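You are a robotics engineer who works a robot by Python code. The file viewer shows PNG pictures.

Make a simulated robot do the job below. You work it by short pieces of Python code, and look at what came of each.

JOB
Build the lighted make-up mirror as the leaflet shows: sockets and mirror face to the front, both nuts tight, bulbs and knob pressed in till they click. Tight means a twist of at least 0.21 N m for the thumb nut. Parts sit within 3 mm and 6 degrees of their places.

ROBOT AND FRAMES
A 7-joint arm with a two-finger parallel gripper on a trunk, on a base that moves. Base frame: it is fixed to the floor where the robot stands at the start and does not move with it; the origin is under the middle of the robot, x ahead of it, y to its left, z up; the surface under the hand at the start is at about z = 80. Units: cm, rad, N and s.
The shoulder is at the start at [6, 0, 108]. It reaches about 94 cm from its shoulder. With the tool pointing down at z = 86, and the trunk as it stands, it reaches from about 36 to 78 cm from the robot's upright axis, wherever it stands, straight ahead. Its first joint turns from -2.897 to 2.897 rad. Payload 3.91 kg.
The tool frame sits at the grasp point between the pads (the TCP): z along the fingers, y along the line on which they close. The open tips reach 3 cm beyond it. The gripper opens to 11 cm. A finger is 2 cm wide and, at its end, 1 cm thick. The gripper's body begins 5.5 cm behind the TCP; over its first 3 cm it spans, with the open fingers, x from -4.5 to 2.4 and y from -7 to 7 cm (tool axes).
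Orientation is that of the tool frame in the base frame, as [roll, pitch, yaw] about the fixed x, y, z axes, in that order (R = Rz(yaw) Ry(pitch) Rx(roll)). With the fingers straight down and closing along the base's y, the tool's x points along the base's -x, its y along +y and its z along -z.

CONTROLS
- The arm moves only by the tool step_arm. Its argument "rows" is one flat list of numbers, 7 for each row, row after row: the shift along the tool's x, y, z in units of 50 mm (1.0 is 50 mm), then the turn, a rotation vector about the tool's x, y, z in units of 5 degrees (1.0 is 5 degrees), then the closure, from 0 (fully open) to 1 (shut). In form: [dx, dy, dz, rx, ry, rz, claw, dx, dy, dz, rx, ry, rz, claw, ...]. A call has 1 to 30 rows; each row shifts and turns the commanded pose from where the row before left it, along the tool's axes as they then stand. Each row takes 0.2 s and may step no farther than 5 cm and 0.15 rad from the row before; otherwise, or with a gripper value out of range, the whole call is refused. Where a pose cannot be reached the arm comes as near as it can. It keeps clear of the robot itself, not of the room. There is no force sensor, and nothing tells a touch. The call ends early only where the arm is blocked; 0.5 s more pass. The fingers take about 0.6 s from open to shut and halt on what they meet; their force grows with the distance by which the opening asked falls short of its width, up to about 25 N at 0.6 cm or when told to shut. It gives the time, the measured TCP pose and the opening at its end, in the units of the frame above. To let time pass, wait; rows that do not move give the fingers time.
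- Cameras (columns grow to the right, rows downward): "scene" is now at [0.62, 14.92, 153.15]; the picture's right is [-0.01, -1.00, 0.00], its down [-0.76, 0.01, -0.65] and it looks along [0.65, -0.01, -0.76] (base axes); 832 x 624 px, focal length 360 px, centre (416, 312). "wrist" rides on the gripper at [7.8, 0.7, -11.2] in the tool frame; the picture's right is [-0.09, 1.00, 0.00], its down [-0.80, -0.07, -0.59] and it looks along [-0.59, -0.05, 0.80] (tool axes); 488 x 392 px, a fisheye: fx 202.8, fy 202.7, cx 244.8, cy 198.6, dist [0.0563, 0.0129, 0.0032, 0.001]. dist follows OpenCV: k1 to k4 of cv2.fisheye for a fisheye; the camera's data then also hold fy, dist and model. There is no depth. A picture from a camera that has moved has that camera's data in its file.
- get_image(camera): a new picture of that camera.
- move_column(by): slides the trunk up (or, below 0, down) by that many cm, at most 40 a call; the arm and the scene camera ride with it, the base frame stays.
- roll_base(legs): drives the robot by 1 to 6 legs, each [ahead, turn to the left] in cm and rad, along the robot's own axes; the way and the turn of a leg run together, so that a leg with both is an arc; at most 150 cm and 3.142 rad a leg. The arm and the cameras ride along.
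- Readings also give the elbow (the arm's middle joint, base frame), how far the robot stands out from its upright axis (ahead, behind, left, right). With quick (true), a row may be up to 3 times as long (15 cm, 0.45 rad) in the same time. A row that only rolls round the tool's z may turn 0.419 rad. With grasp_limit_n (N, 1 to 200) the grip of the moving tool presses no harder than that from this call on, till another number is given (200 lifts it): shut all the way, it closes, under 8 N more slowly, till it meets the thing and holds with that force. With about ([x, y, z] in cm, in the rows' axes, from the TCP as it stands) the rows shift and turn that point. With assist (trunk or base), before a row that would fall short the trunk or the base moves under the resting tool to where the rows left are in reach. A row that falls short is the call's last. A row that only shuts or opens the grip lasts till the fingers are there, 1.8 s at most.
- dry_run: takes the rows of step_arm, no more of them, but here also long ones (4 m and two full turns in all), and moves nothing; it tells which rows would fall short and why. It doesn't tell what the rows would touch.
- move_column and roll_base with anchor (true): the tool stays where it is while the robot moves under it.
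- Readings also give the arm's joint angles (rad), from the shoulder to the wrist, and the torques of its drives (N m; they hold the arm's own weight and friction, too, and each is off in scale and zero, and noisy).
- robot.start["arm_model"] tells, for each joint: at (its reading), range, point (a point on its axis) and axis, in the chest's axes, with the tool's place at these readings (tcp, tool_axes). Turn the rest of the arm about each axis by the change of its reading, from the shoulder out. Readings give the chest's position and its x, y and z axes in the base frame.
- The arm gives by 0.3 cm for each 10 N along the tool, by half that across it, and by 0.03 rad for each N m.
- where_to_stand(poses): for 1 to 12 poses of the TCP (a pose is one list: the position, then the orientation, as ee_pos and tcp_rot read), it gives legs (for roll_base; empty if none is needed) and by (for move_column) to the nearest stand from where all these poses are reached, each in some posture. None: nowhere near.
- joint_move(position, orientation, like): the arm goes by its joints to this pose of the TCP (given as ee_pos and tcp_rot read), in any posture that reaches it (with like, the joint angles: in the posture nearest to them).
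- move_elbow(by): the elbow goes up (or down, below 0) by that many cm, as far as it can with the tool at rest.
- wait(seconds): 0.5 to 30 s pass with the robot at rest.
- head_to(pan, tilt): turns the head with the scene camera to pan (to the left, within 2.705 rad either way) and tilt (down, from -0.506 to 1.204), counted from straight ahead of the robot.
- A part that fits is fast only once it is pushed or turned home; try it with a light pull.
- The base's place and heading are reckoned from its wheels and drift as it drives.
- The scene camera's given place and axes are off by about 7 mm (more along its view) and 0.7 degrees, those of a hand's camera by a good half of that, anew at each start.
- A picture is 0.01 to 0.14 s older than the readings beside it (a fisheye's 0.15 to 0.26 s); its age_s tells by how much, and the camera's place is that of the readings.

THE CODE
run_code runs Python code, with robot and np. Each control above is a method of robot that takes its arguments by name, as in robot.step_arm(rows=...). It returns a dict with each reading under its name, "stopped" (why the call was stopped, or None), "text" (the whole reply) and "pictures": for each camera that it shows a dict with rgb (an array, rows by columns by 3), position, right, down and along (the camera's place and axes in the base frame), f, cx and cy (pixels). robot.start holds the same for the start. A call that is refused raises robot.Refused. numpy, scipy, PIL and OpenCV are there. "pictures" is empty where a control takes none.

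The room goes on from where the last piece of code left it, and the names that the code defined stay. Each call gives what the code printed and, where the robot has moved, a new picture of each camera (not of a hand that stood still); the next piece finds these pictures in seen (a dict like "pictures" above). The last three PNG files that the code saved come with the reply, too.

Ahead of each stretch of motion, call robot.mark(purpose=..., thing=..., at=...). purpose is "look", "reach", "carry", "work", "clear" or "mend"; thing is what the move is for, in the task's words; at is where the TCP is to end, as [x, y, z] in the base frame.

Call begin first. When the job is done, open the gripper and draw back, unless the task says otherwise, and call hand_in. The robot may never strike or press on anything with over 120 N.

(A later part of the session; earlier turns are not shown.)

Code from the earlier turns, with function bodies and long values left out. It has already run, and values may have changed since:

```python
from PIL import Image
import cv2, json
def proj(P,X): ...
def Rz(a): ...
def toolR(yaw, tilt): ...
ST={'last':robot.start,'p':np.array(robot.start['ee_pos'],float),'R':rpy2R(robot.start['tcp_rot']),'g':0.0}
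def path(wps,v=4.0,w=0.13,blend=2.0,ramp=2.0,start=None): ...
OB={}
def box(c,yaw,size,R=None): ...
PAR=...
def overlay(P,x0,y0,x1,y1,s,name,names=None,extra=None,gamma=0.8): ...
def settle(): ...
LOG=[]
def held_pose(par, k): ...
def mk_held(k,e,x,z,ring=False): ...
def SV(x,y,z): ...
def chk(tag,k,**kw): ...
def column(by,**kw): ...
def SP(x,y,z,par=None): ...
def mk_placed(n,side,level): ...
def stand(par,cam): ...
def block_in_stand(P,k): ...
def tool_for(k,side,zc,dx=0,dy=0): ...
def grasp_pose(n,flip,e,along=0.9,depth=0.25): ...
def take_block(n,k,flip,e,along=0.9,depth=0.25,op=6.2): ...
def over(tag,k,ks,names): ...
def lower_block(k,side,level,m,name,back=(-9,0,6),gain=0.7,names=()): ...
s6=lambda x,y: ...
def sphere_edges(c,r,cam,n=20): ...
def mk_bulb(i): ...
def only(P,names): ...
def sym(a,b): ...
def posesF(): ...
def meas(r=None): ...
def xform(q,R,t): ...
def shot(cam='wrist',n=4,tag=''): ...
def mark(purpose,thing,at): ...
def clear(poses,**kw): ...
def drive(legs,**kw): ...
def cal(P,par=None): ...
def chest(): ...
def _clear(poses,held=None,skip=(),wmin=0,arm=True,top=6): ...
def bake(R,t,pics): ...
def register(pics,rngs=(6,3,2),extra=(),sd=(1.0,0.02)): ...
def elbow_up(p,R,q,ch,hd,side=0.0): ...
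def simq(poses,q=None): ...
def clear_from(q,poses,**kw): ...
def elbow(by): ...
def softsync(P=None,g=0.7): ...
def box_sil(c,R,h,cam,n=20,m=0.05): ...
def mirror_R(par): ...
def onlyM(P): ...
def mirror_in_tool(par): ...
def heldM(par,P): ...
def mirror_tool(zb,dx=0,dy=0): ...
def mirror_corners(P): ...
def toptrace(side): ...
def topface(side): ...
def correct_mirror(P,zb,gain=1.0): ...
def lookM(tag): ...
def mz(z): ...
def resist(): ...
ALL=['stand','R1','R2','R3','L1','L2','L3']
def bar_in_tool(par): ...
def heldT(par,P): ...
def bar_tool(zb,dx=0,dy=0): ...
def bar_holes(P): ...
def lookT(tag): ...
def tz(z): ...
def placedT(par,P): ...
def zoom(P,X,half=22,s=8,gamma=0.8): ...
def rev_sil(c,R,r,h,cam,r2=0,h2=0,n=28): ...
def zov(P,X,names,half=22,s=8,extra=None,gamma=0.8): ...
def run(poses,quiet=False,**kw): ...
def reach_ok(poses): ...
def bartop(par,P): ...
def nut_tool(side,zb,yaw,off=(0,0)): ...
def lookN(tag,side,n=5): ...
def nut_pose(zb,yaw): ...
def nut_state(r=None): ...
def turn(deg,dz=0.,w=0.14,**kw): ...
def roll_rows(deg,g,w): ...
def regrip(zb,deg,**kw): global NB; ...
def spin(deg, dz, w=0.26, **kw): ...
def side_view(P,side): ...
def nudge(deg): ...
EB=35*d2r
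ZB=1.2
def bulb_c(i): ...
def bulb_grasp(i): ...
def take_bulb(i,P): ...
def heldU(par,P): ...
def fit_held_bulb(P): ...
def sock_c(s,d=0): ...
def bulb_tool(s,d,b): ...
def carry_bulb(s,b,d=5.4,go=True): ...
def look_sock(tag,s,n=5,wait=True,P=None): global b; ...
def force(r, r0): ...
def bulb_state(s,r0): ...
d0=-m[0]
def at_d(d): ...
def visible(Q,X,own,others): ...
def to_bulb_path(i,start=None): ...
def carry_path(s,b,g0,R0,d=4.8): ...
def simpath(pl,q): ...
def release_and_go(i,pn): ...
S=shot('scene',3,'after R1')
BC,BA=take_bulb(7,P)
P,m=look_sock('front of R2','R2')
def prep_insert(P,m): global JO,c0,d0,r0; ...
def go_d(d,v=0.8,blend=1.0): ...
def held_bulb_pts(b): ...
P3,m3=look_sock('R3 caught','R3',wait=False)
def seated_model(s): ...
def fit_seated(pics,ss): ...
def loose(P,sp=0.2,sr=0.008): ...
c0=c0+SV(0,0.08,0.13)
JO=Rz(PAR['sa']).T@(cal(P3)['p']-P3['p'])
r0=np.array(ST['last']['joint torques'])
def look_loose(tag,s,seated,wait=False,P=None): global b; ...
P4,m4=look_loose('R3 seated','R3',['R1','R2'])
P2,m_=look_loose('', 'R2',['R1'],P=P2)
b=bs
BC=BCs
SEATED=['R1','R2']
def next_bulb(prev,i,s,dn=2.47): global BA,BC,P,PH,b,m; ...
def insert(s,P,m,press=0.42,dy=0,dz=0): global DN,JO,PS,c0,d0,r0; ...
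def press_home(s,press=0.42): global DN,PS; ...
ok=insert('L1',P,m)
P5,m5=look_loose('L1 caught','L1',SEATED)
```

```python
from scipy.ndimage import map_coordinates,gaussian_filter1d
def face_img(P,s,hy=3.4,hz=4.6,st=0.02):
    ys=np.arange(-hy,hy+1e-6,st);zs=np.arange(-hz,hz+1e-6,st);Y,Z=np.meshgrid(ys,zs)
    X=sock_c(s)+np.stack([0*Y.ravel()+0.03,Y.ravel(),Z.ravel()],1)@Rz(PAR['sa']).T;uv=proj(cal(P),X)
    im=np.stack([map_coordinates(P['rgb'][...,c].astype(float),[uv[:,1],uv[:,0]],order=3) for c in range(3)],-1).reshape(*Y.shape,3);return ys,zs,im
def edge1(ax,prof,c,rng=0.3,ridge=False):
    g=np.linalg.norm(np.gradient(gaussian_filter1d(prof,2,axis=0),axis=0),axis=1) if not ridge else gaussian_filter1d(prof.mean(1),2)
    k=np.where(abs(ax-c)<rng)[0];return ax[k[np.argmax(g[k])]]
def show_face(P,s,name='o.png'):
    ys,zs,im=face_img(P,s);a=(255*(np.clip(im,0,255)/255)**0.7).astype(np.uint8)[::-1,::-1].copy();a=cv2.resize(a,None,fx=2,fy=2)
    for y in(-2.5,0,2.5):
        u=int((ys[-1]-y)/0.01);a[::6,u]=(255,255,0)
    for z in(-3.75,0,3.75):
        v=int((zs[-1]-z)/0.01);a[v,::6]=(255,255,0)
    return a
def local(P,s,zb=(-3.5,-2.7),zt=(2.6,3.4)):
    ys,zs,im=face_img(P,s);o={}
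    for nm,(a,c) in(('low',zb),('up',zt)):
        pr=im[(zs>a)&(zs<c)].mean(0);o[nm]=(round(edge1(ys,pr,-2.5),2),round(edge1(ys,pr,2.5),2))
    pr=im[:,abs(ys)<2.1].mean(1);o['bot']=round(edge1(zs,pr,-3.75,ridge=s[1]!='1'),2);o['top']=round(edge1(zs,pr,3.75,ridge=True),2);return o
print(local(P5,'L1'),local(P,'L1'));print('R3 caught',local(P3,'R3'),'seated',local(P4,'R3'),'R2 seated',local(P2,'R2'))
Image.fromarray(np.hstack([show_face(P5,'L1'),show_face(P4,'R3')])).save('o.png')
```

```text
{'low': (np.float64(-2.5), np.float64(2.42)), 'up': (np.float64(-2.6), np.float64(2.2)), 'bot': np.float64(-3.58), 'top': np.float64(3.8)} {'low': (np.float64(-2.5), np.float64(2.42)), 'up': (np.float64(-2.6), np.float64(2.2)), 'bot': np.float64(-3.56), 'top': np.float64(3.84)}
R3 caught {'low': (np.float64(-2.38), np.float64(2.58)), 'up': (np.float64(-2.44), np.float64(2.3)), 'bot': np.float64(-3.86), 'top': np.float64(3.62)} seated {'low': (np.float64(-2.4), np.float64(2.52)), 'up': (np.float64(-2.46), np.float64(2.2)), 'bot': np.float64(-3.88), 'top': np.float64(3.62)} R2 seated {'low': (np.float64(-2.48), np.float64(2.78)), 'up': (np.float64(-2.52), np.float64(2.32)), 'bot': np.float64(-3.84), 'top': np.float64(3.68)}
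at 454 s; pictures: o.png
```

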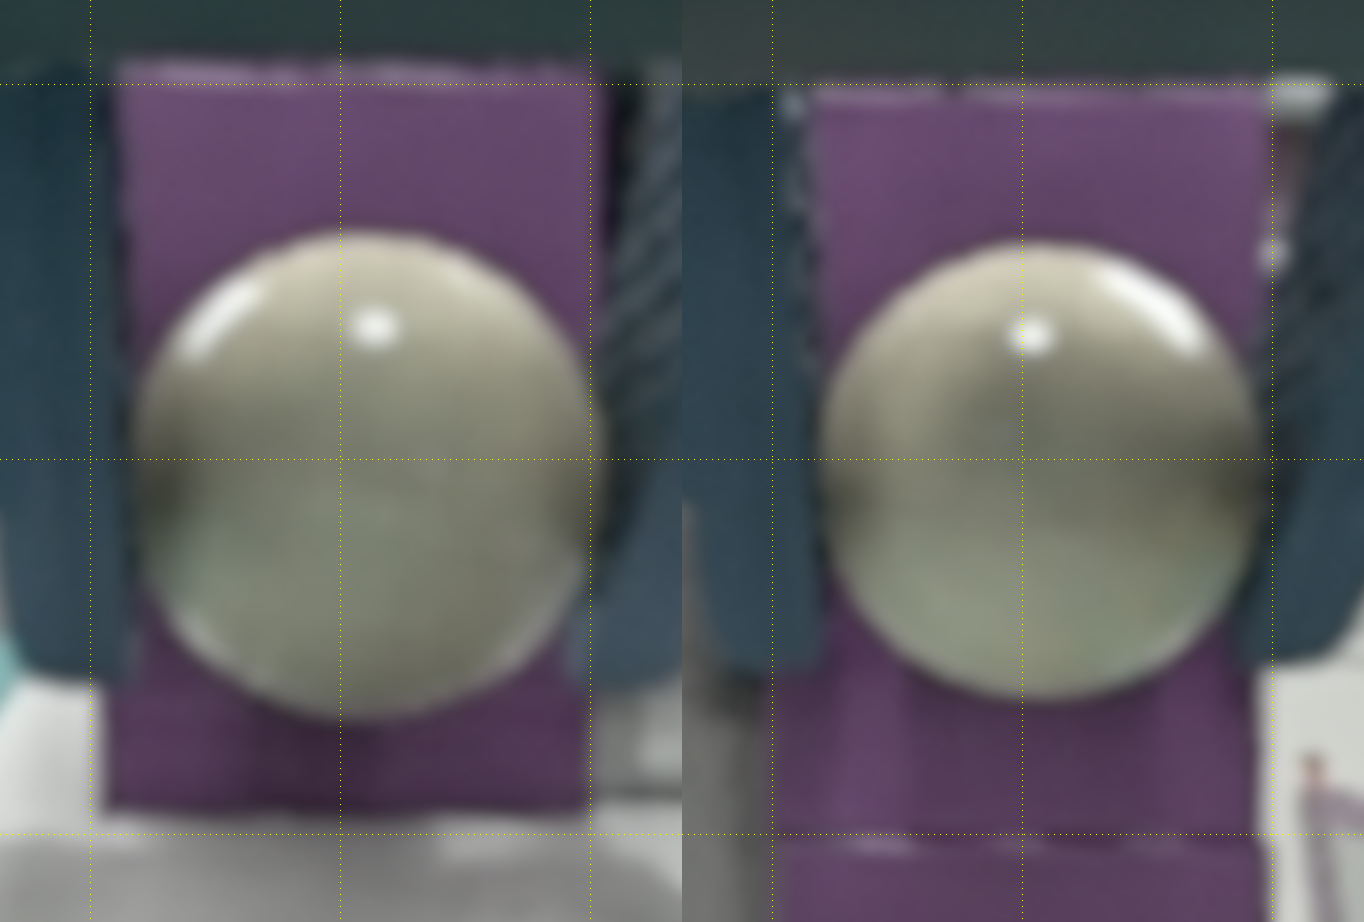

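```python
def retry(s,dy,dz):
    global c0
    mark('work','bulb',at_d(2.5));c0=c0+SV(0,dy,dz)
    run(path([(at_d(3.8),ST['R'],1.0),(at_d(3.8),None,1.0,0.05),(at_d(3.25),None,1.0,0.5)],v=0.7,blend=0.6),quiet=True)
    m1,e1,F1=bulb_state(s,r0)
    if e1[0]<-0.2 and F1[0]<-3.0: print('caught at the rim');return False
    return press_home(s)
ok=retry('L1',-0.04,0.19);print(ok)
if ok: print(local(PS,'L1'))
```

```text
t 455.6 ball [-3.28 -0.1   0.11] err [-0.03 -0.06 -0.03] F [-0.81 -0.72  0.27] open 3.61
t 456.8 ball [-2.4  -0.03  0.14] err [-0.32  0.01 -0.  ] F [-4.09 -2.13 -0.63] open 3.61
t 457.7 ball [-2.41 -0.04  0.14] err [ 0.34  0.   -0.  ] F [ 5.1  -1.7  -0.77] open 3.61
vx=0.03(0.03) vy=0.02(0.02) vz=1.11(0.05)
res [(104, 30, 0.23)]
j104x=-0.09(0.07) j104y=-0.05(0.05) j104z=-0.05(0.06) j104rx=-0.21(0.10) j104ry=-0.13(0.13) j104rz=-0.14(0.12)
res [(104, 67, 0.16)]
ball rel socket [-2.45 -0.04  0.2 ] err [0.3  0.02 0.02]
True
{'low': (np.float64(-2.5), np.float64(2.42)), 'up': (np.float64(-2.54), np.float64(2.2)), 'bot': np.float64(-3.52), 'top': np.float64(3.88)}
at 458 s; pictures: scene, wrist
```

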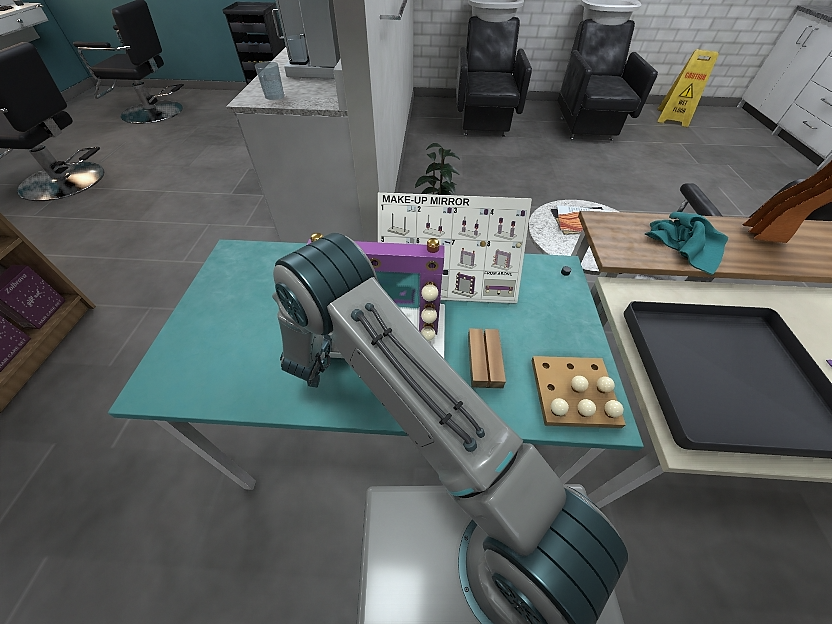

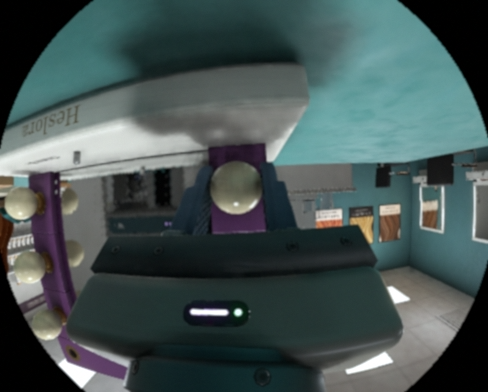

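```python
def local_off(P,m,s):
    o=local(P,s);zr=np.mean([o['top']-3.75,o['bot']+3.75]);yc=np.mean(o['low'])
    print({k:np.round(v,2).tolist() for k,v in o.items()});return np.array([m[0],m[1]-yc-0.02,m[2]-zr-0.11])
next_bulb('L1',4,'L2',dn=DN)
ml=local_off(P,m,'L2');print('local',ml)
Image.fromarray(show_face(P,'L2')).save('o.png')
```

```text
18 rows; nearest: 0.4 fing-b_L1@0 | 1.2 fing-u4@17 | 1.5 fing-u5@17 | 1.6 body-b_R3@8 | 2.6 fing-b_R2@5 ; arm (7.2, 'wrist', 'b_R3', 6)
   ik end [-0.03  1.17 -0.8   1.57  0.45  1.22 -0.83  0.  ] worst err 0.0 margin [2.1  0.89 1.75 0.33 1.69 0.78 2.17] elbow [ 46.25   7.1  128.23]
[-0.014, 1.152, -0.766, 1.58, 0.424, 1.208, -0.81] 4.6
j105x=0.00(0.02) j105y=0.03(0.02) j105z=-0.01(0.02) j105rx=0.05(0.05) j105ry=-0.01(0.05) j105rz=-0.01(0.06)
res [(105, 87, 0.09)]
err [0.02 0.08 0.16] cal [ 0.01  0.04 -0.01]
bulb 4 in tool before/after closing [-0.05  0.13  1.16] [-0.02  0.13  1.17] open 3.59 tilt err [0.03 0.01 0.1 ]
18 rows; nearest: 1.1 held-L2@17 | 1.6 held-b_R2@9 | 2.5 body-b_R3@7 | 2.5 held-mirror@17 | 2.7 fing-L2@17 ; arm (8.5, 'wrist', 'b_R3', 8)
   ik end [-0.73  0.89  0.15  1.85  1.2  -0.85 -0.52  0.  ] worst err 0.0 margin [2.13 0.94 1.81 0.29 1.66 0.82 2.2 ] elbow [ 33.64  30.46 137.03]
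t 470.3 stopped None pos [59.67 43.97 94.62] err [-0.05 -0.15 -0.21] rot err deg [0.07 0.16 0.31] open 3.59 
   q [-0.744, 0.888, 0.126, 1.861, 1.185, -0.838, -0.496] tau [0.08, -21.86, -0.28, -5.03, -0.41, -0.69, -0.1] chest [3.85, 9.26, 115.98] elbow [33.23, 30.89, 136.88]
vx=0.04(0.03) vy=0.02(0.02) vz=1.07(0.04)
res [(106, 30, 0.21)]
j106x=-0.07(0.05) j106y=0.09(0.04) j106z=0.05(0.05) j106rx=0.21(0.06) j106ry=0.08(0.11) j106rz=-0.09(0.11)
res [(106, 118, 0.22)]
ball rel socket [-5.04 -0.19 -0.15] err [-0.06 -0.14 -0.18]
{'low': [-2.8, 2.52], 'up': [-2.54, 2.2], 'bot': -3.68, 'top': 3.84}
local [-5.04 -0.07 -0.34]
at 471 s; pictures: scene, wrist, o.png
```

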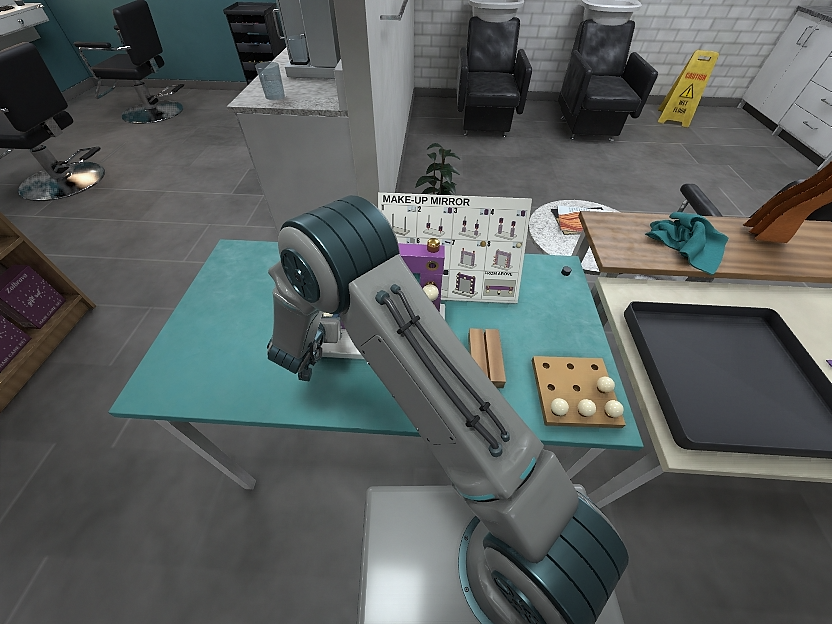

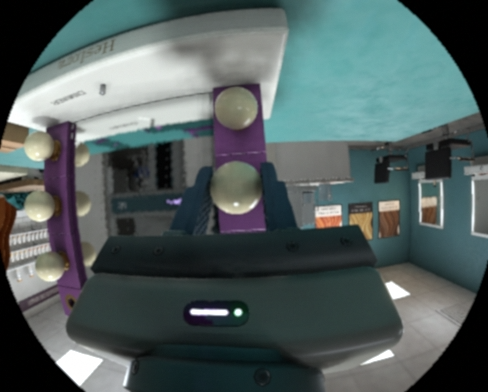

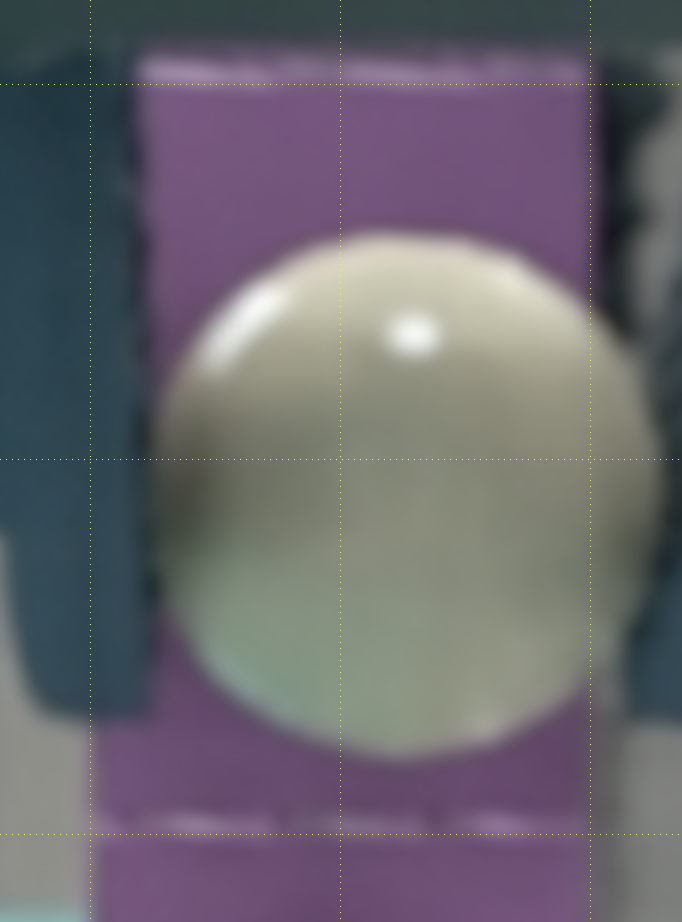

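```python
Rs=Rz(PAR['sa']);e=Rs.T@(P['p']-ST['p']);c0=ST['p']+SV(0,0.15,0.23);d0=-m[0]+e[0];mark('work','bulb',at_d(2.5))
go_d(4.0,0.8)
P,m=look_loose('near L2','L2',SEATED,wait=True)
def local(P,s,zb=(-3.5,-2.8),zt=(2.6,3.4)):
    ys,zs,im=face_img(P,s);o={}
    pr=im[(zs>zb[0])&(zs<zb[1])].mean(0);pu=(pr[:,0]+pr[:,2])/2-pr[:,1];pu=gaussian_filter1d(pu,2);g=np.gradient(pu)
    k=np.where(abs(ys+2.5)<0.3)[0];a=ys[k[np.argmax(g[k])]];k=np.where(abs(ys-2.5)<0.3)[0];c=ys[k[np.argmin(g[k])]];o['low']=(a,c)
    pr=im[:,abs(ys)<2.1].mean(1);o['bot']=round(edge1(zs,pr,-3.75,ridge=s[1]!='1'),2);o['top']=round(edge1(zs,pr,3.75,ridge=True),2);return o
print('ref seated',local_off(PS,np.array([-2.45,-0.04,0.2]),'L1'),local_off(P4,m4 if False else np.array([-2.5,0.1,0]),'R3'),local_off(P2,np.array([-2.49,0.02,0.03]),'R2'))
ml=local_off(P,m,'L2');print('local',ml)
Image.fromarray(show_face(P,'L2')).save('o.png')
```

```text
vx=0.04(0.03) vy=0.03(0.02) vz=1.07(0.04)
res [(107, 30, 0.19)]
j107x=-0.10(0.05) j107y=0.08(0.04) j107z=-0.04(0.05) j107rx=0.21(0.06) j107ry=0.05(0.10) j107rz=-0.04(0.11)
res [(107, 127, 0.19)]
ball rel socket [-4.11  0.04  0.04] err [-0.09 -0.07 -0.14]
{'low': [-2.5, 2.34], 'bot': -3.52, 'top': 3.88}
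{'low': [-2.34, 2.54], 'bot': -3.88, 'top': 3.62}
{'low': [-2.42, 2.48], 'bot': -3.84, 'top': 3.68}
ref seated [-2.45  0.02 -0.09] [-2.5  -0.02  0.02] [-2.49 -0.03 -0.  ]
{'low': [-2.46, 2.5], 'bot': -3.72, 'top': 3.82}
local [-4.11 -0.   -0.12]
at 472 s; pictures: scene, wrist, o.png
```

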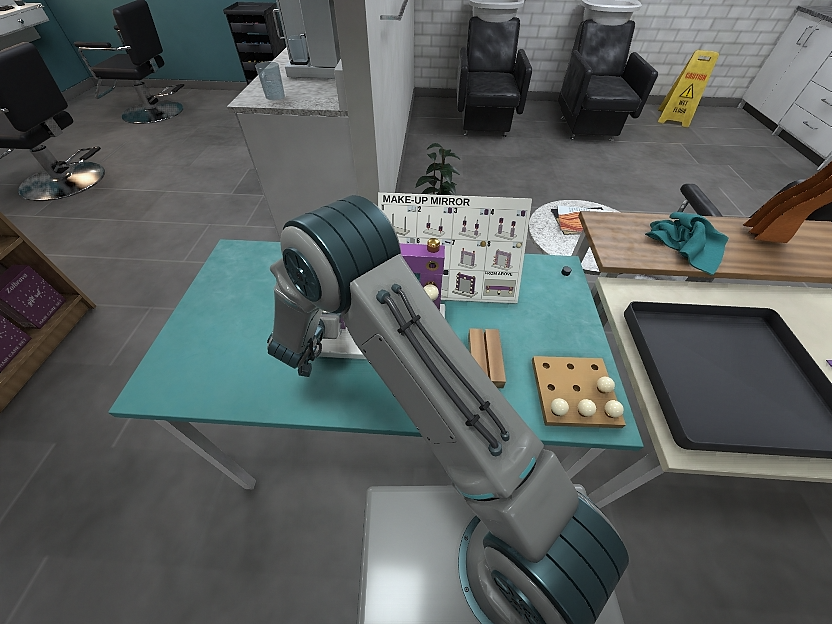

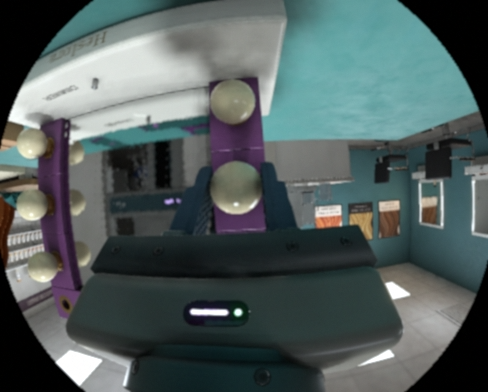

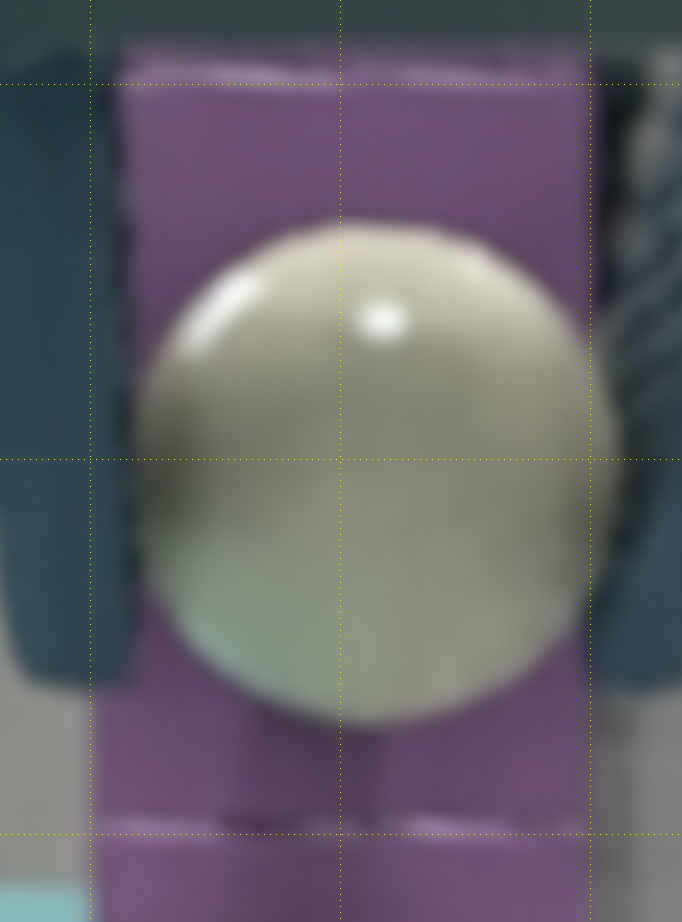

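```python
def insert(s,P,m,dy,dz,press=0.42):
    global r0,c0,d0,JO
    Rs=Rz(PAR['sa']);e=Rs.T@(P['p']-ST['p'])
    JO=Rs.T@(cal(P)['p']-P['p']);c0=ST['p']+SV(0,dy,dz);d0=-m[0]+e[0];r0=np.array(ST['last']['joint torques'])
    mark('work','bulb',at_d(2.5))
    run(path([(at_d(min(3.85,d0)),ST['R'],1.0,0.5),(at_d(3.25),None,1.0,0.7)],v=0.7,blend=0.8),quiet=True);m1,e1,F1=bulb_state(s,r0)
    if e1[0]<-0.2 and F1[0]<-3.0: print('caught at the rim');return False
    return press_home(s,press)
ok=insert('L2',P,m,0,0.08,press=0.46);print(ok)
if ok: print(local_off(PS,Rs.T@(cal(PS)['p']+cal(PS)['R']@b-sock_c('L2')),'L2'))
```

```text
t 473.0 ball [-3.6  -0.01  0.06] err [-0.35 -0.12 -0.2 ] F [-5.1  -0.1   2.64] open 3.59
caught at the rim
False
at 473 s; pictures: scene, wrist
```

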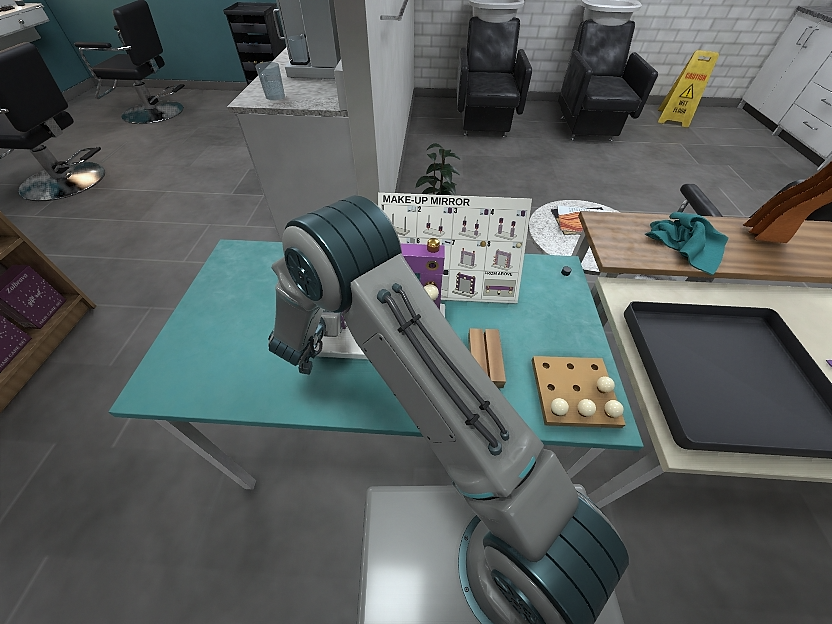

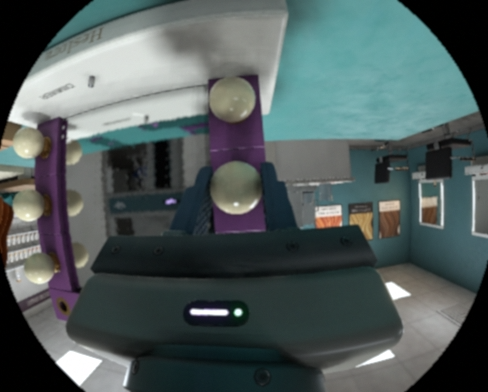

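```python
P5,m5=look_loose('L2 caught','L2',SEATED);print(local_off(P5,m5,'L2'))
Image.fromarray(show_face(P5,'L2')).save('o.png')
```

```text
vx=0.04(0.03) vy=0.03(0.02) vz=1.07(0.04)
res [(108, 30, 0.2)]
j108x=-0.15(0.05) j108y=0.08(0.04) j108z=-0.00(0.05) j108rx=0.18(0.06) j108ry=0.14(0.10) j108rz=-0.12(0.11)
res [(108, 130, 0.22)]
ball rel socket [-3.58  0.02  0.03] err [-0.29 -0.06 -0.24]
{'low': [-2.48, 2.5], 'bot': -3.7, 'top': 3.84}
[-3.58 -0.01 -0.15]
at 473 s; pictures: o.png
```

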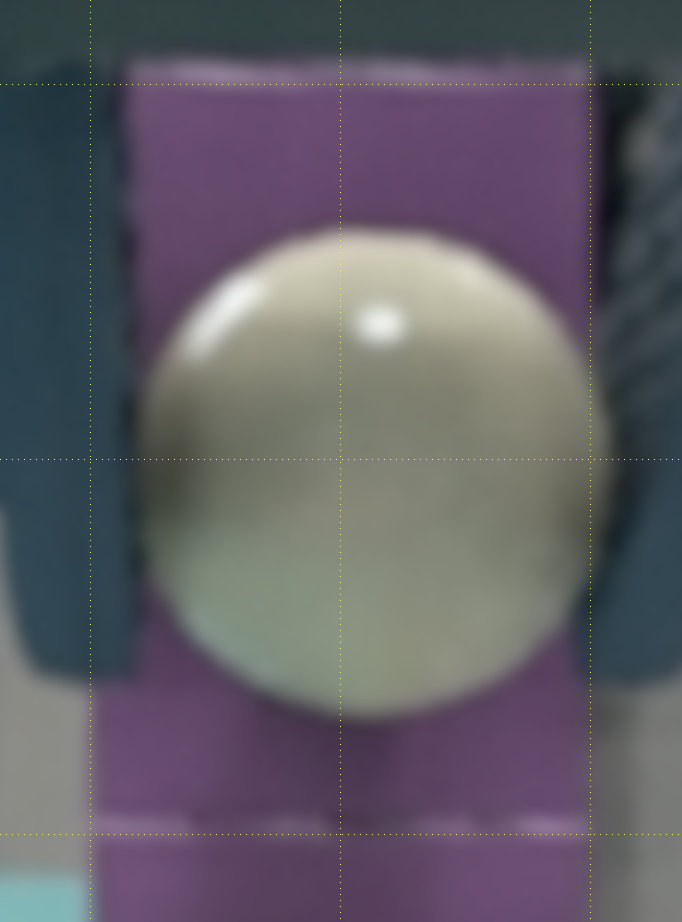

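```python
ok=retry('L2',0.0,0.17);print(ok)
def seated_off(s): return local_off(PS,Rs.T@(cal(PS)['p']+cal(PS)['R']@b-sock_c(s)),s)
if ok: print(seated_off('L2'))
```

```text
t 474.2 ball [-3.3  -0.04  0.1 ] err [-0.05 -0.16 -0.33] F [-0.94 -0.23  0.81] open 3.59
t 475.2 ball [-2.58  0.04  0.1 ] err [-0.51 -0.08 -0.33] F [-7.81 -0.76  0.89] open 3.59
t 476.2 ball [-3.02 -0.04  0.05] err [-0.09 -0.16 -0.38] F [-0.91  0.01  0.4 ] open 3.59
vx=0.03(0.03) vy=0.03(0.02) vz=1.08(0.04)
res [(109, 30, 0.19)]
j109x=0.09(0.05) j109y=-0.01(0.04) j109z=-0.10(0.04) j109rx=0.03(0.06) j109ry=0.14(0.10) j109rz=0.27(0.11)
res [(109, 129, 0.23)]
ball rel socket [-2.84 -0.03  0.12] err [-0.12 -0.14 -0.23]
False
at 476 s; pictures: scene, wrist
```

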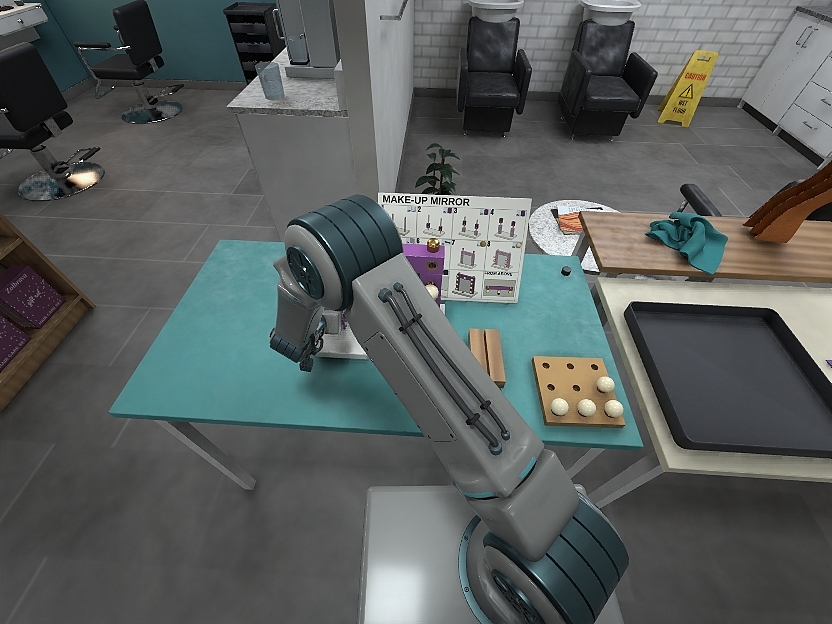

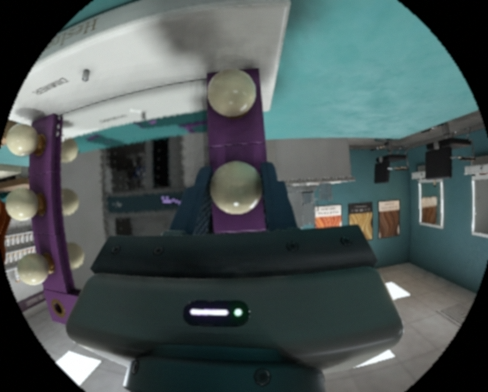

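```python
mark('mend','bulb',at_d(2.5))
run(path([(at_d(3.75),ST['R'],1.0),(at_d(3.75),None,1.0,0.05),(at_d(3.25),None,1.0,0.6)],v=0.7,blend=0.6),quiet=True);m1,e1,F1=bulb_state('L2',r0)
if not(e1[0]<-0.2 and F1[0]<-3.0):
    mark('work','bulb',at_d(2.5));ok=press_home('L2',0.66);print(ok,seated_off('L2'))
```

```text
t 477.4 ball [-3.21 -0.12  0.18] err [ 0.03 -0.24 -0.25] F [-1.82  0.25  1.15] open 3.59
t 478.7 ball [-2.47 -0.03  0.06] err [-0.63 -0.15 -0.37] F [-14.27  -3.87  -0.74] open 3.59
t 479.7 ball [-2.97 -0.09  0.1 ] err [-0.16 -0.21 -0.33] F [ 0.38  0.13 -1.34] open 3.59
vx=0.03(0.03) vy=0.03(0.02) vz=1.08(0.04)
res [(110, 30, 0.2)]
j110x=0.04(0.05) j110y=0.04(0.03) j110z=-0.08(0.04) j110rx=0.07(0.06) j110ry=0.15(0.10) j110rz=0.22(0.11)
res [(110, 133, 0.22)]
ball rel socket [-2.77 -0.02  0.08] err [-0.12 -0.17 -0.29]
{'low': [-2.46, 2.52], 'bot': -3.84, 'top': 3.76}
False [-2.77 -0.07  0.01]
at 480 s; pictures: scene, wrist
```

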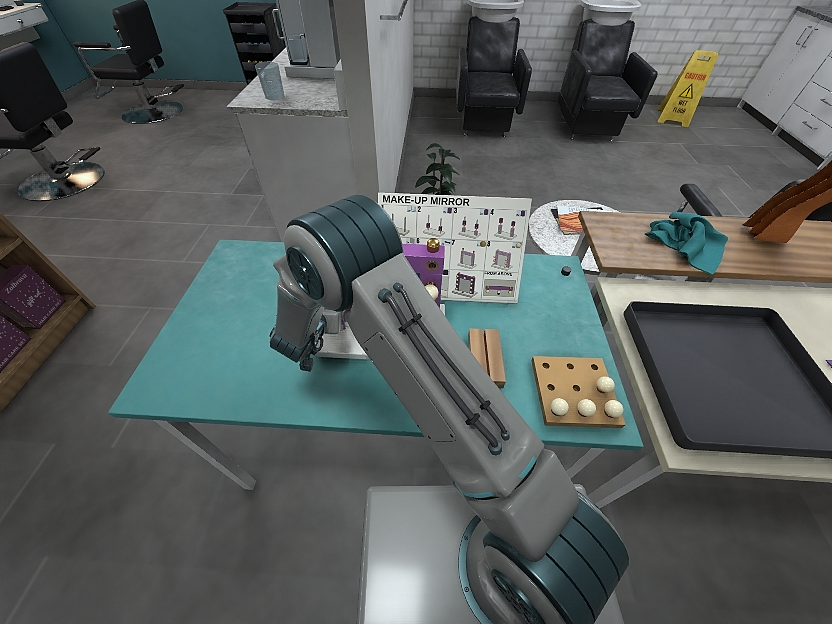

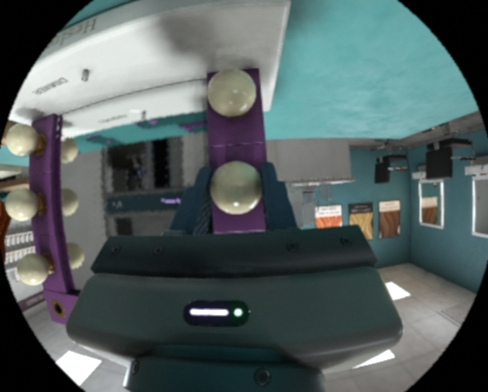

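```python
S2=shot('scene',5,'L2 trouble')
def shift_between(A,B,x0,y0,x1,y1):
    a=cv2.cvtColor(np.clip(A['rgb'],0,255).astype(np.float32),cv2.COLOR_RGB2GRAY);c=cv2.cvtColor(np.clip(B['rgb'],0,255).astype(np.float32),cv2.COLOR_RGB2GRAY)
    W=np.array([[1,0,x0],[0,1,y0]],np.float32)
    try: cc,W=cv2.findTransformECC(a[y0:y1,x0:x1].copy(),c,W,cv2.MOTION_TRANSLATION,(3,100,1e-6),None,1)
    except Exception as e: return None
    return np.round([W[0,2]-x0,W[1,2]-y0,cc],2)
for nm,bx in (('nutR',(424,236,446,262)),('leaflet',(455,205,525,295)),('mstand',(465,325,510,392)),('tableL',(105,395,150,425)),('base front',(335,350,360,364))):
    print(nm,shift_between(S,S2,*bx))
for r in LOG[-8:]: print(r['clock'],r['ee_pos'],r['tcp_rot'],r['joint angles'],r['joint torques'],r['chest position'],r['stopped'])
A=zoom(PS,sock_c('L2',0),half=110,s=4);Image.fromarray(A).save('o.png')
```

```text
nutR [-0.11  0.23  0.95]
leaflet [-0.22  0.1   0.96]
mstand [-0.07  0.04  0.72]
tableL [-0.19  0.34  0.99]
base front [-14.57  -0.23   0.92]
471.7 [60.81, 43.72, 94.86] [3.14, 0.957, 3.055] [-0.735, 0.894, 0.12, 1.834, 1.196, -0.82, -0.522] [0.19, -21.86, -0.44, -5.05, -0.31, -0.75, -0.04] [3.86, 9.26, 115.98] None
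473.0 [61.33, 43.66, 94.85] [3.14, 0.957, 3.055] [-0.73, 0.899, 0.117, 1.82, 1.194, -0.812, -0.532] [1.98, -22.29, -2.03, -5.5, -0.41, -0.81, 0.0] [3.91, 9.16, 116.05] None
474.2 [61.62, 43.6, 94.89] [3.139, 0.957, 3.054] [-0.728, 0.895, 0.115, 1.819, 1.196, -0.808, -0.538] [-0.28, -21.95, -0.48, -4.98, -0.38, -0.74, -0.02] [4.08, 9.22, 116.03] None
475.2 [62.34, 43.61, 94.89] [3.139, 0.957, 3.055] [-0.717, 0.904, 0.11, 1.798, 1.196, -0.792, -0.553] [2.49, -22.97, -2.41, -7.25, -0.69, -1.42, 0.01] [4.05, 9.18, 115.98] None
476.2 [61.9, 43.57, 94.84] [3.137, 0.957, 3.053] [-0.724, 0.897, 0.113, 1.813, 1.194, -0.803, -0.541] [-0.42, -21.96, -0.54, -5.37, -0.2, -0.84, -0.08] [3.98, 9.33, 116.06] None
477.4 [61.7, 43.51, 94.97] [3.137, 0.957, 3.055] [-0.728, 0.895, 0.113, 1.82, 1.192, -0.806, -0.534] [0.67, -21.99, -0.79, -5.1, -0.26, -0.81, 0.06] [3.96, 9.32, 116.06] None
478.7 [62.45, 43.53, 94.85] [3.138, 0.954, 3.055] [-0.717, 0.904, 0.108, 1.792, 1.203, -0.787, -0.559] [3.54, -25.96, -3.75, -10.45, -1.5, -1.92, -0.04] [3.89, 9.28, 116.04] None
479.7 [61.94, 43.52, 94.89] [3.14, 0.955, 3.054] [-0.724, 0.897, 0.11, 1.812, 1.196, -0.799, -0.543] [-0.38, -23.36, -0.21, -5.38, -0.25, -0.91, -0.07] [4.09, 9.31, 115.9] None
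110 cm/px 0.085;
at 480 s; pictures: o.png
```

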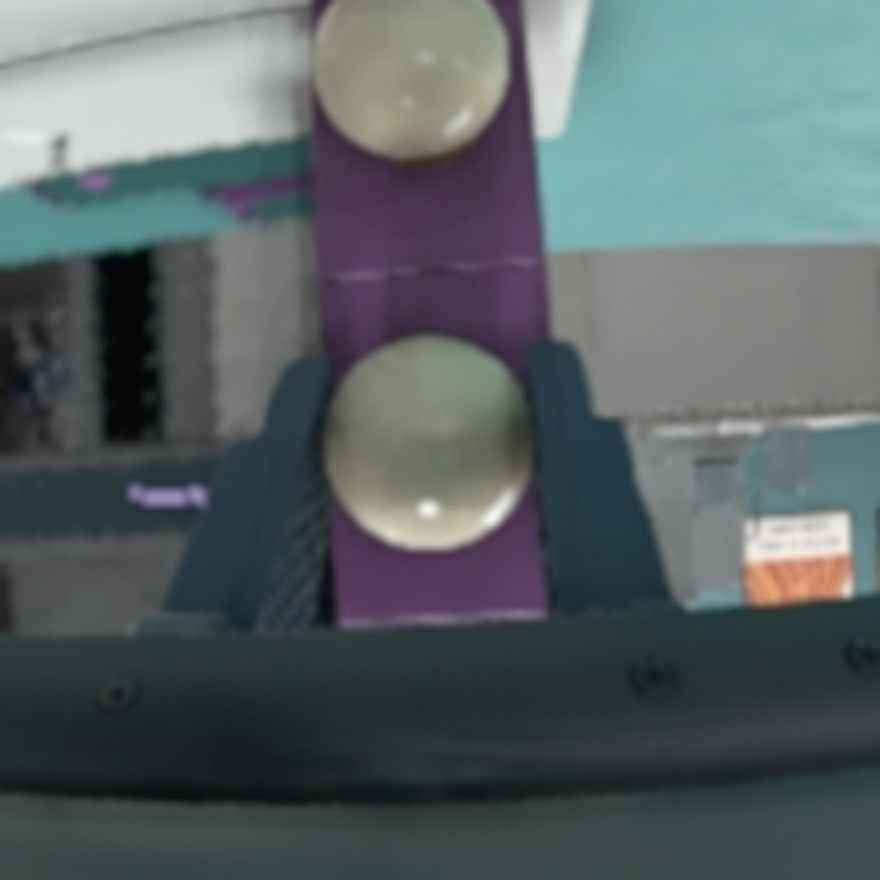

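```python
mark('mend','bulb',at_d(4.1))
run(path([(at_d(4.7),ST['R'],1.0),(at_d(4.0),None,1.0,0.6)],v=0.9,blend=0.8),quiet=True)
P,m=look_loose('near L2 again','L2',SEATED,wait=True);ml=local_off(P,m,'L2');print('local',ml,ST['last']['joint torques'])
Image.fromarray(show_face(P,'L2')).save('o.png')
```

```text
vx=0.04(0.03) vy=0.03(0.02) vz=1.07(0.04)
res [(112, 30, 0.21)]
j112x=-0.09(0.05) j112y=0.08(0.03) j112z=-0.00(0.04) j112rx=0.16(0.06) j112ry=0.14(0.10) j112rz=-0.08(0.11)
res [(112, 136, 0.22)]
ball rel socket [-4.14  0.    0.27] err [-0.16 -0.09 -0.17]
{'low': [-2.48, 2.5], 'bot': -3.7, 'top': 3.86}
local [-4.14 -0.03  0.08] [-0.18, -22.31, -0.18, -5.19, -0.32, -0.84, -0.02]
at 482 s; pictures: scene, wrist, o.png
```

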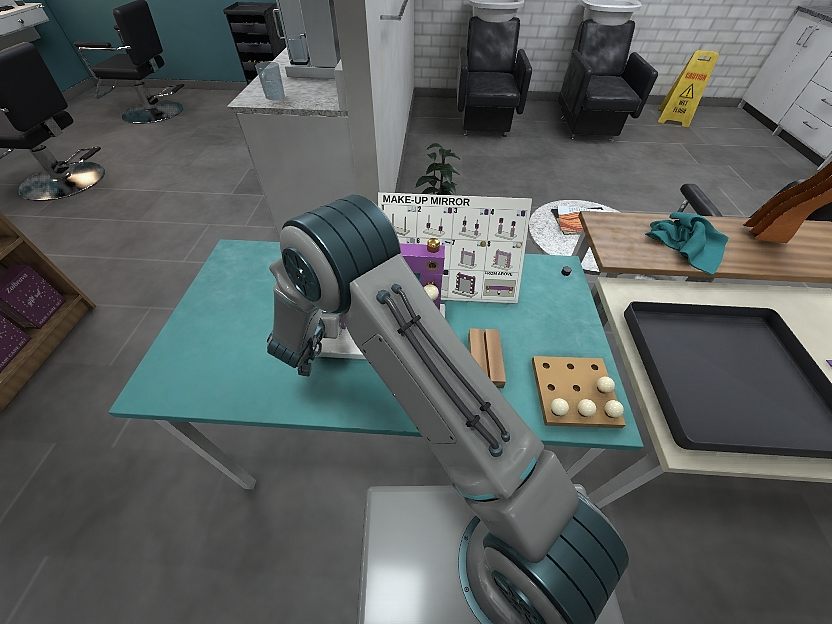

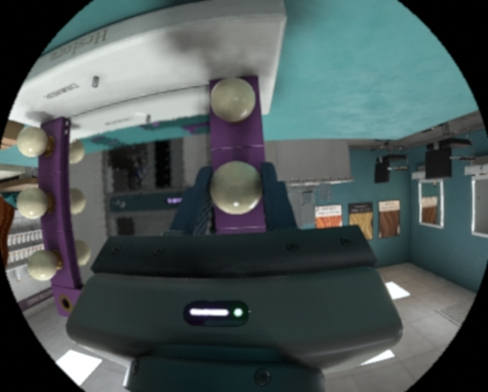

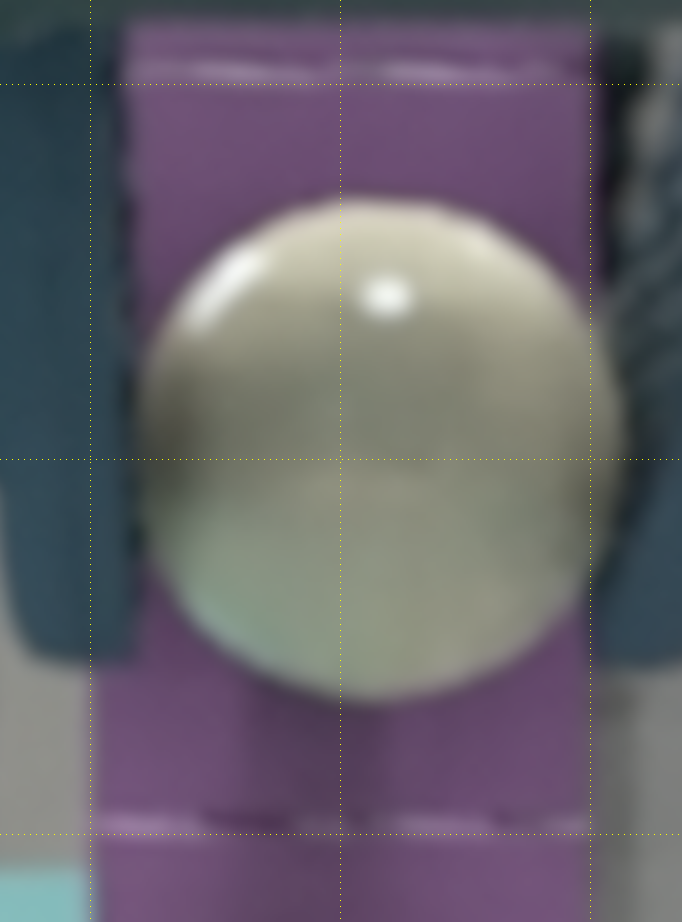

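```python
e=Rs.T@(P['p']-ST['p']);JO=Rs.T@(cal(P)['p']-P['p']);c0=ST['p']+SV(0,0,-0.1);d0=-m[0]+e[0];r0=np.array(ST['last']['joint torques'])
mark('work','bulb',at_d(2.5))
run(path([(at_d(3.8),ST['R'],1.0,0.5),(at_d(3.2),None,1.0,0.7)],v=0.7,blend=0.8),quiet=True);m1,e1,F1=bulb_state('L2',r0)
if not(e1[0]<-0.25 and F1[0]<-3.0):
    go_d(1.85,0.45);m2,e2,F2=bulb_state('L2',r0);settle();m2,e2,F2=bulb_state('L2',r0)
    PS,m4=look_loose('L2 pressed','L2',SEATED);print(seated_off('L2'),ST['last']['joint angles'],ST['last']['joint torques'])
```

```text
t 482.6 ball [-3.24  0.05  0.11] err [-0.04 -0.05 -0.23] F [-0.01  0.01  0.52] open 3.59
t 483.6 ball [-2.53 -0.06  0.09] err [-0.68 -0.17 -0.25] F [-12.69  -2.31   2.57] open 3.59
t 484.1 ball [-2.53 -0.06  0.09] err [-0.68 -0.17 -0.25] F [-11.81  -1.85   1.21] open 3.59
vx=0.03(0.03) vy=0.03(0.02) vz=1.08(0.04)
res [(113, 30, 0.19)]
j113x=-0.15(0.05) j113y=0.09(0.03) j113z=-0.07(0.04) j113rx=0.01(0.06) j113ry=0.12(0.10) j113rz=0.04(0.11)
res [(113, 132, 0.22)]
ball rel socket [-2.54  0.04  0.08] err [-0.64 -0.05 -0.2 ]
{'low': [-2.46, 2.52], 'bot': -3.82, 'top': 3.74}
[-2.54 -0.01  0.01] [-0.719, 0.904, 0.106, 1.794, 1.201, -0.787, -0.555] [3.8, -24.52, -3.91, -8.6, -1.05, -1.59, -0.11]
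at 484 s; pictures: scene, wrist
```

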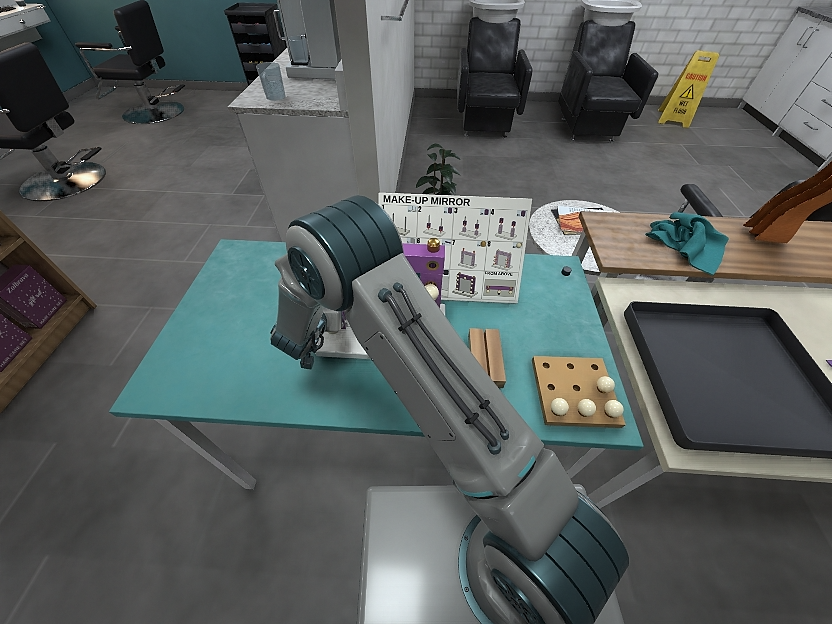

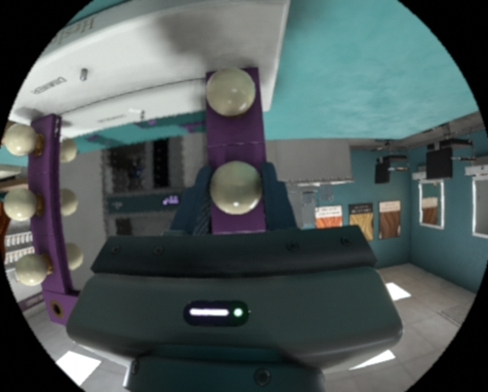

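```python
mark('work','bulb',at_d(2.4))
go_d(1.55,0.3);m2,e2,F2=bulb_state('L2',r0);print(ST['last']['joint angles'],ST['last']['joint torques'])
PS,m4=look_loose('L2 pressed more','L2',SEATED);print(seated_off('L2'))
```

```text
t 484.7 ball [-2.52 -0.07  0.09] err [-0.97 -0.17 -0.25] F [-19.31  -4.72   3.1 ] open 3.59
[-0.719, 0.906, 0.106, 1.791, 1.206, -0.785, -0.56] [5.35, -24.52, -4.93, -11.28, -1.58, -1.84, -0.11]
vx=0.03(0.03) vy=0.03(0.02) vz=1.08(0.04)
res [(114, 30, 0.2)]
j114x=-0.13(0.05) j114y=0.06(0.03) j114z=-0.04(0.04) j114rx=0.08(0.06) j114ry=0.09(0.09) j114rz=0.07(0.11)
res [(114, 135, 0.27)]
ball rel socket [-2.54  0.05  0.09] err [-0.96 -0.   -0.22]
{'low': [-2.46, 2.5], 'bot': -3.84, 'top': 3.76}
[-2.54  0.01  0.02]
at 485 s; pictures: scene, wrist
```

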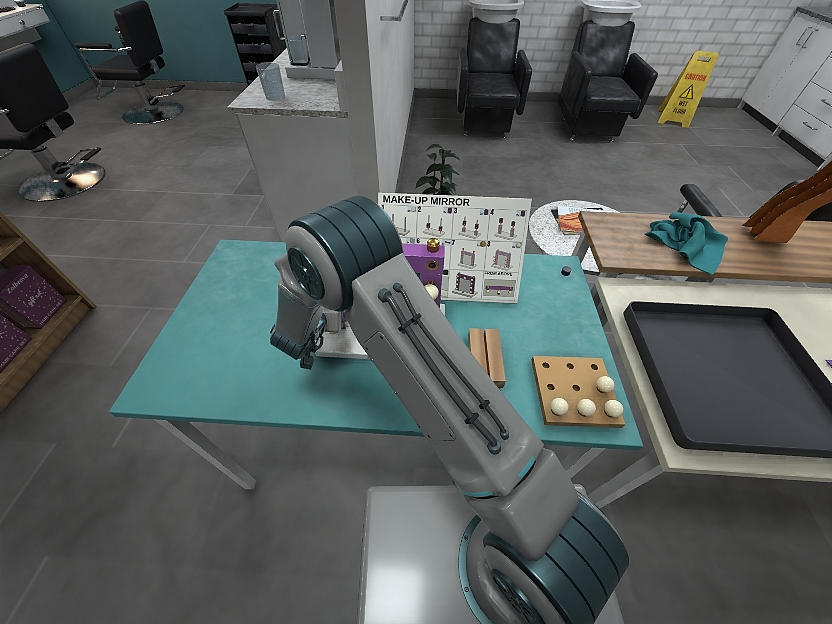

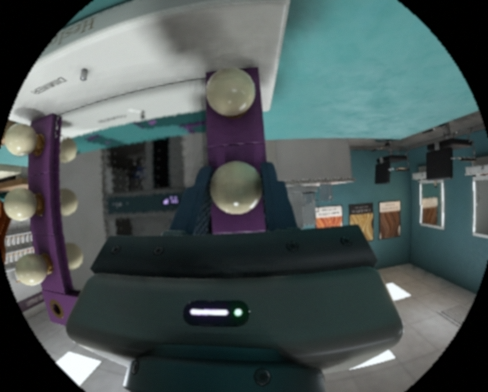

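```python
go_d(2.88,0.6);m3,e3,F3=bulb_state('L2',r0);print(ST['last']['joint angles'],ST['last']['joint torques'])
PS,m4=look_loose('L2 pulled','L2',SEATED);print(seated_off('L2'))
```

```text
t 485.7 ball [-2.52 -0.06  0.09] err [ 0.35 -0.17 -0.26] F [5.84 1.16 0.1 ] open 3.59
[-0.726, 0.902, 0.106, 1.801, 1.196, -0.796, -0.546] [-2.71, -20.96, 1.07, -3.33, 0.2, -0.34, 0.04]
vx=0.03(0.03) vy=0.03(0.02) vz=1.08(0.04)
res [(115, 30, 0.2)]
j115x=-0.16(0.05) j115y=0.05(0.03) j115z=-0.05(0.04) j115rx=0.10(0.06) j115ry=0.27(0.10) j115rz=-0.02(0.11)
res [(115, 135, 0.26)]
ball rel socket [-2.53  0.05  0.07] err [ 0.41 -0.07 -0.19]
{'low': [-2.44, 2.5], 'bot': -3.82, 'top': 3.74}
[-2.53 -0.    0.  ]
at 486 s; pictures: scene, wrist
```

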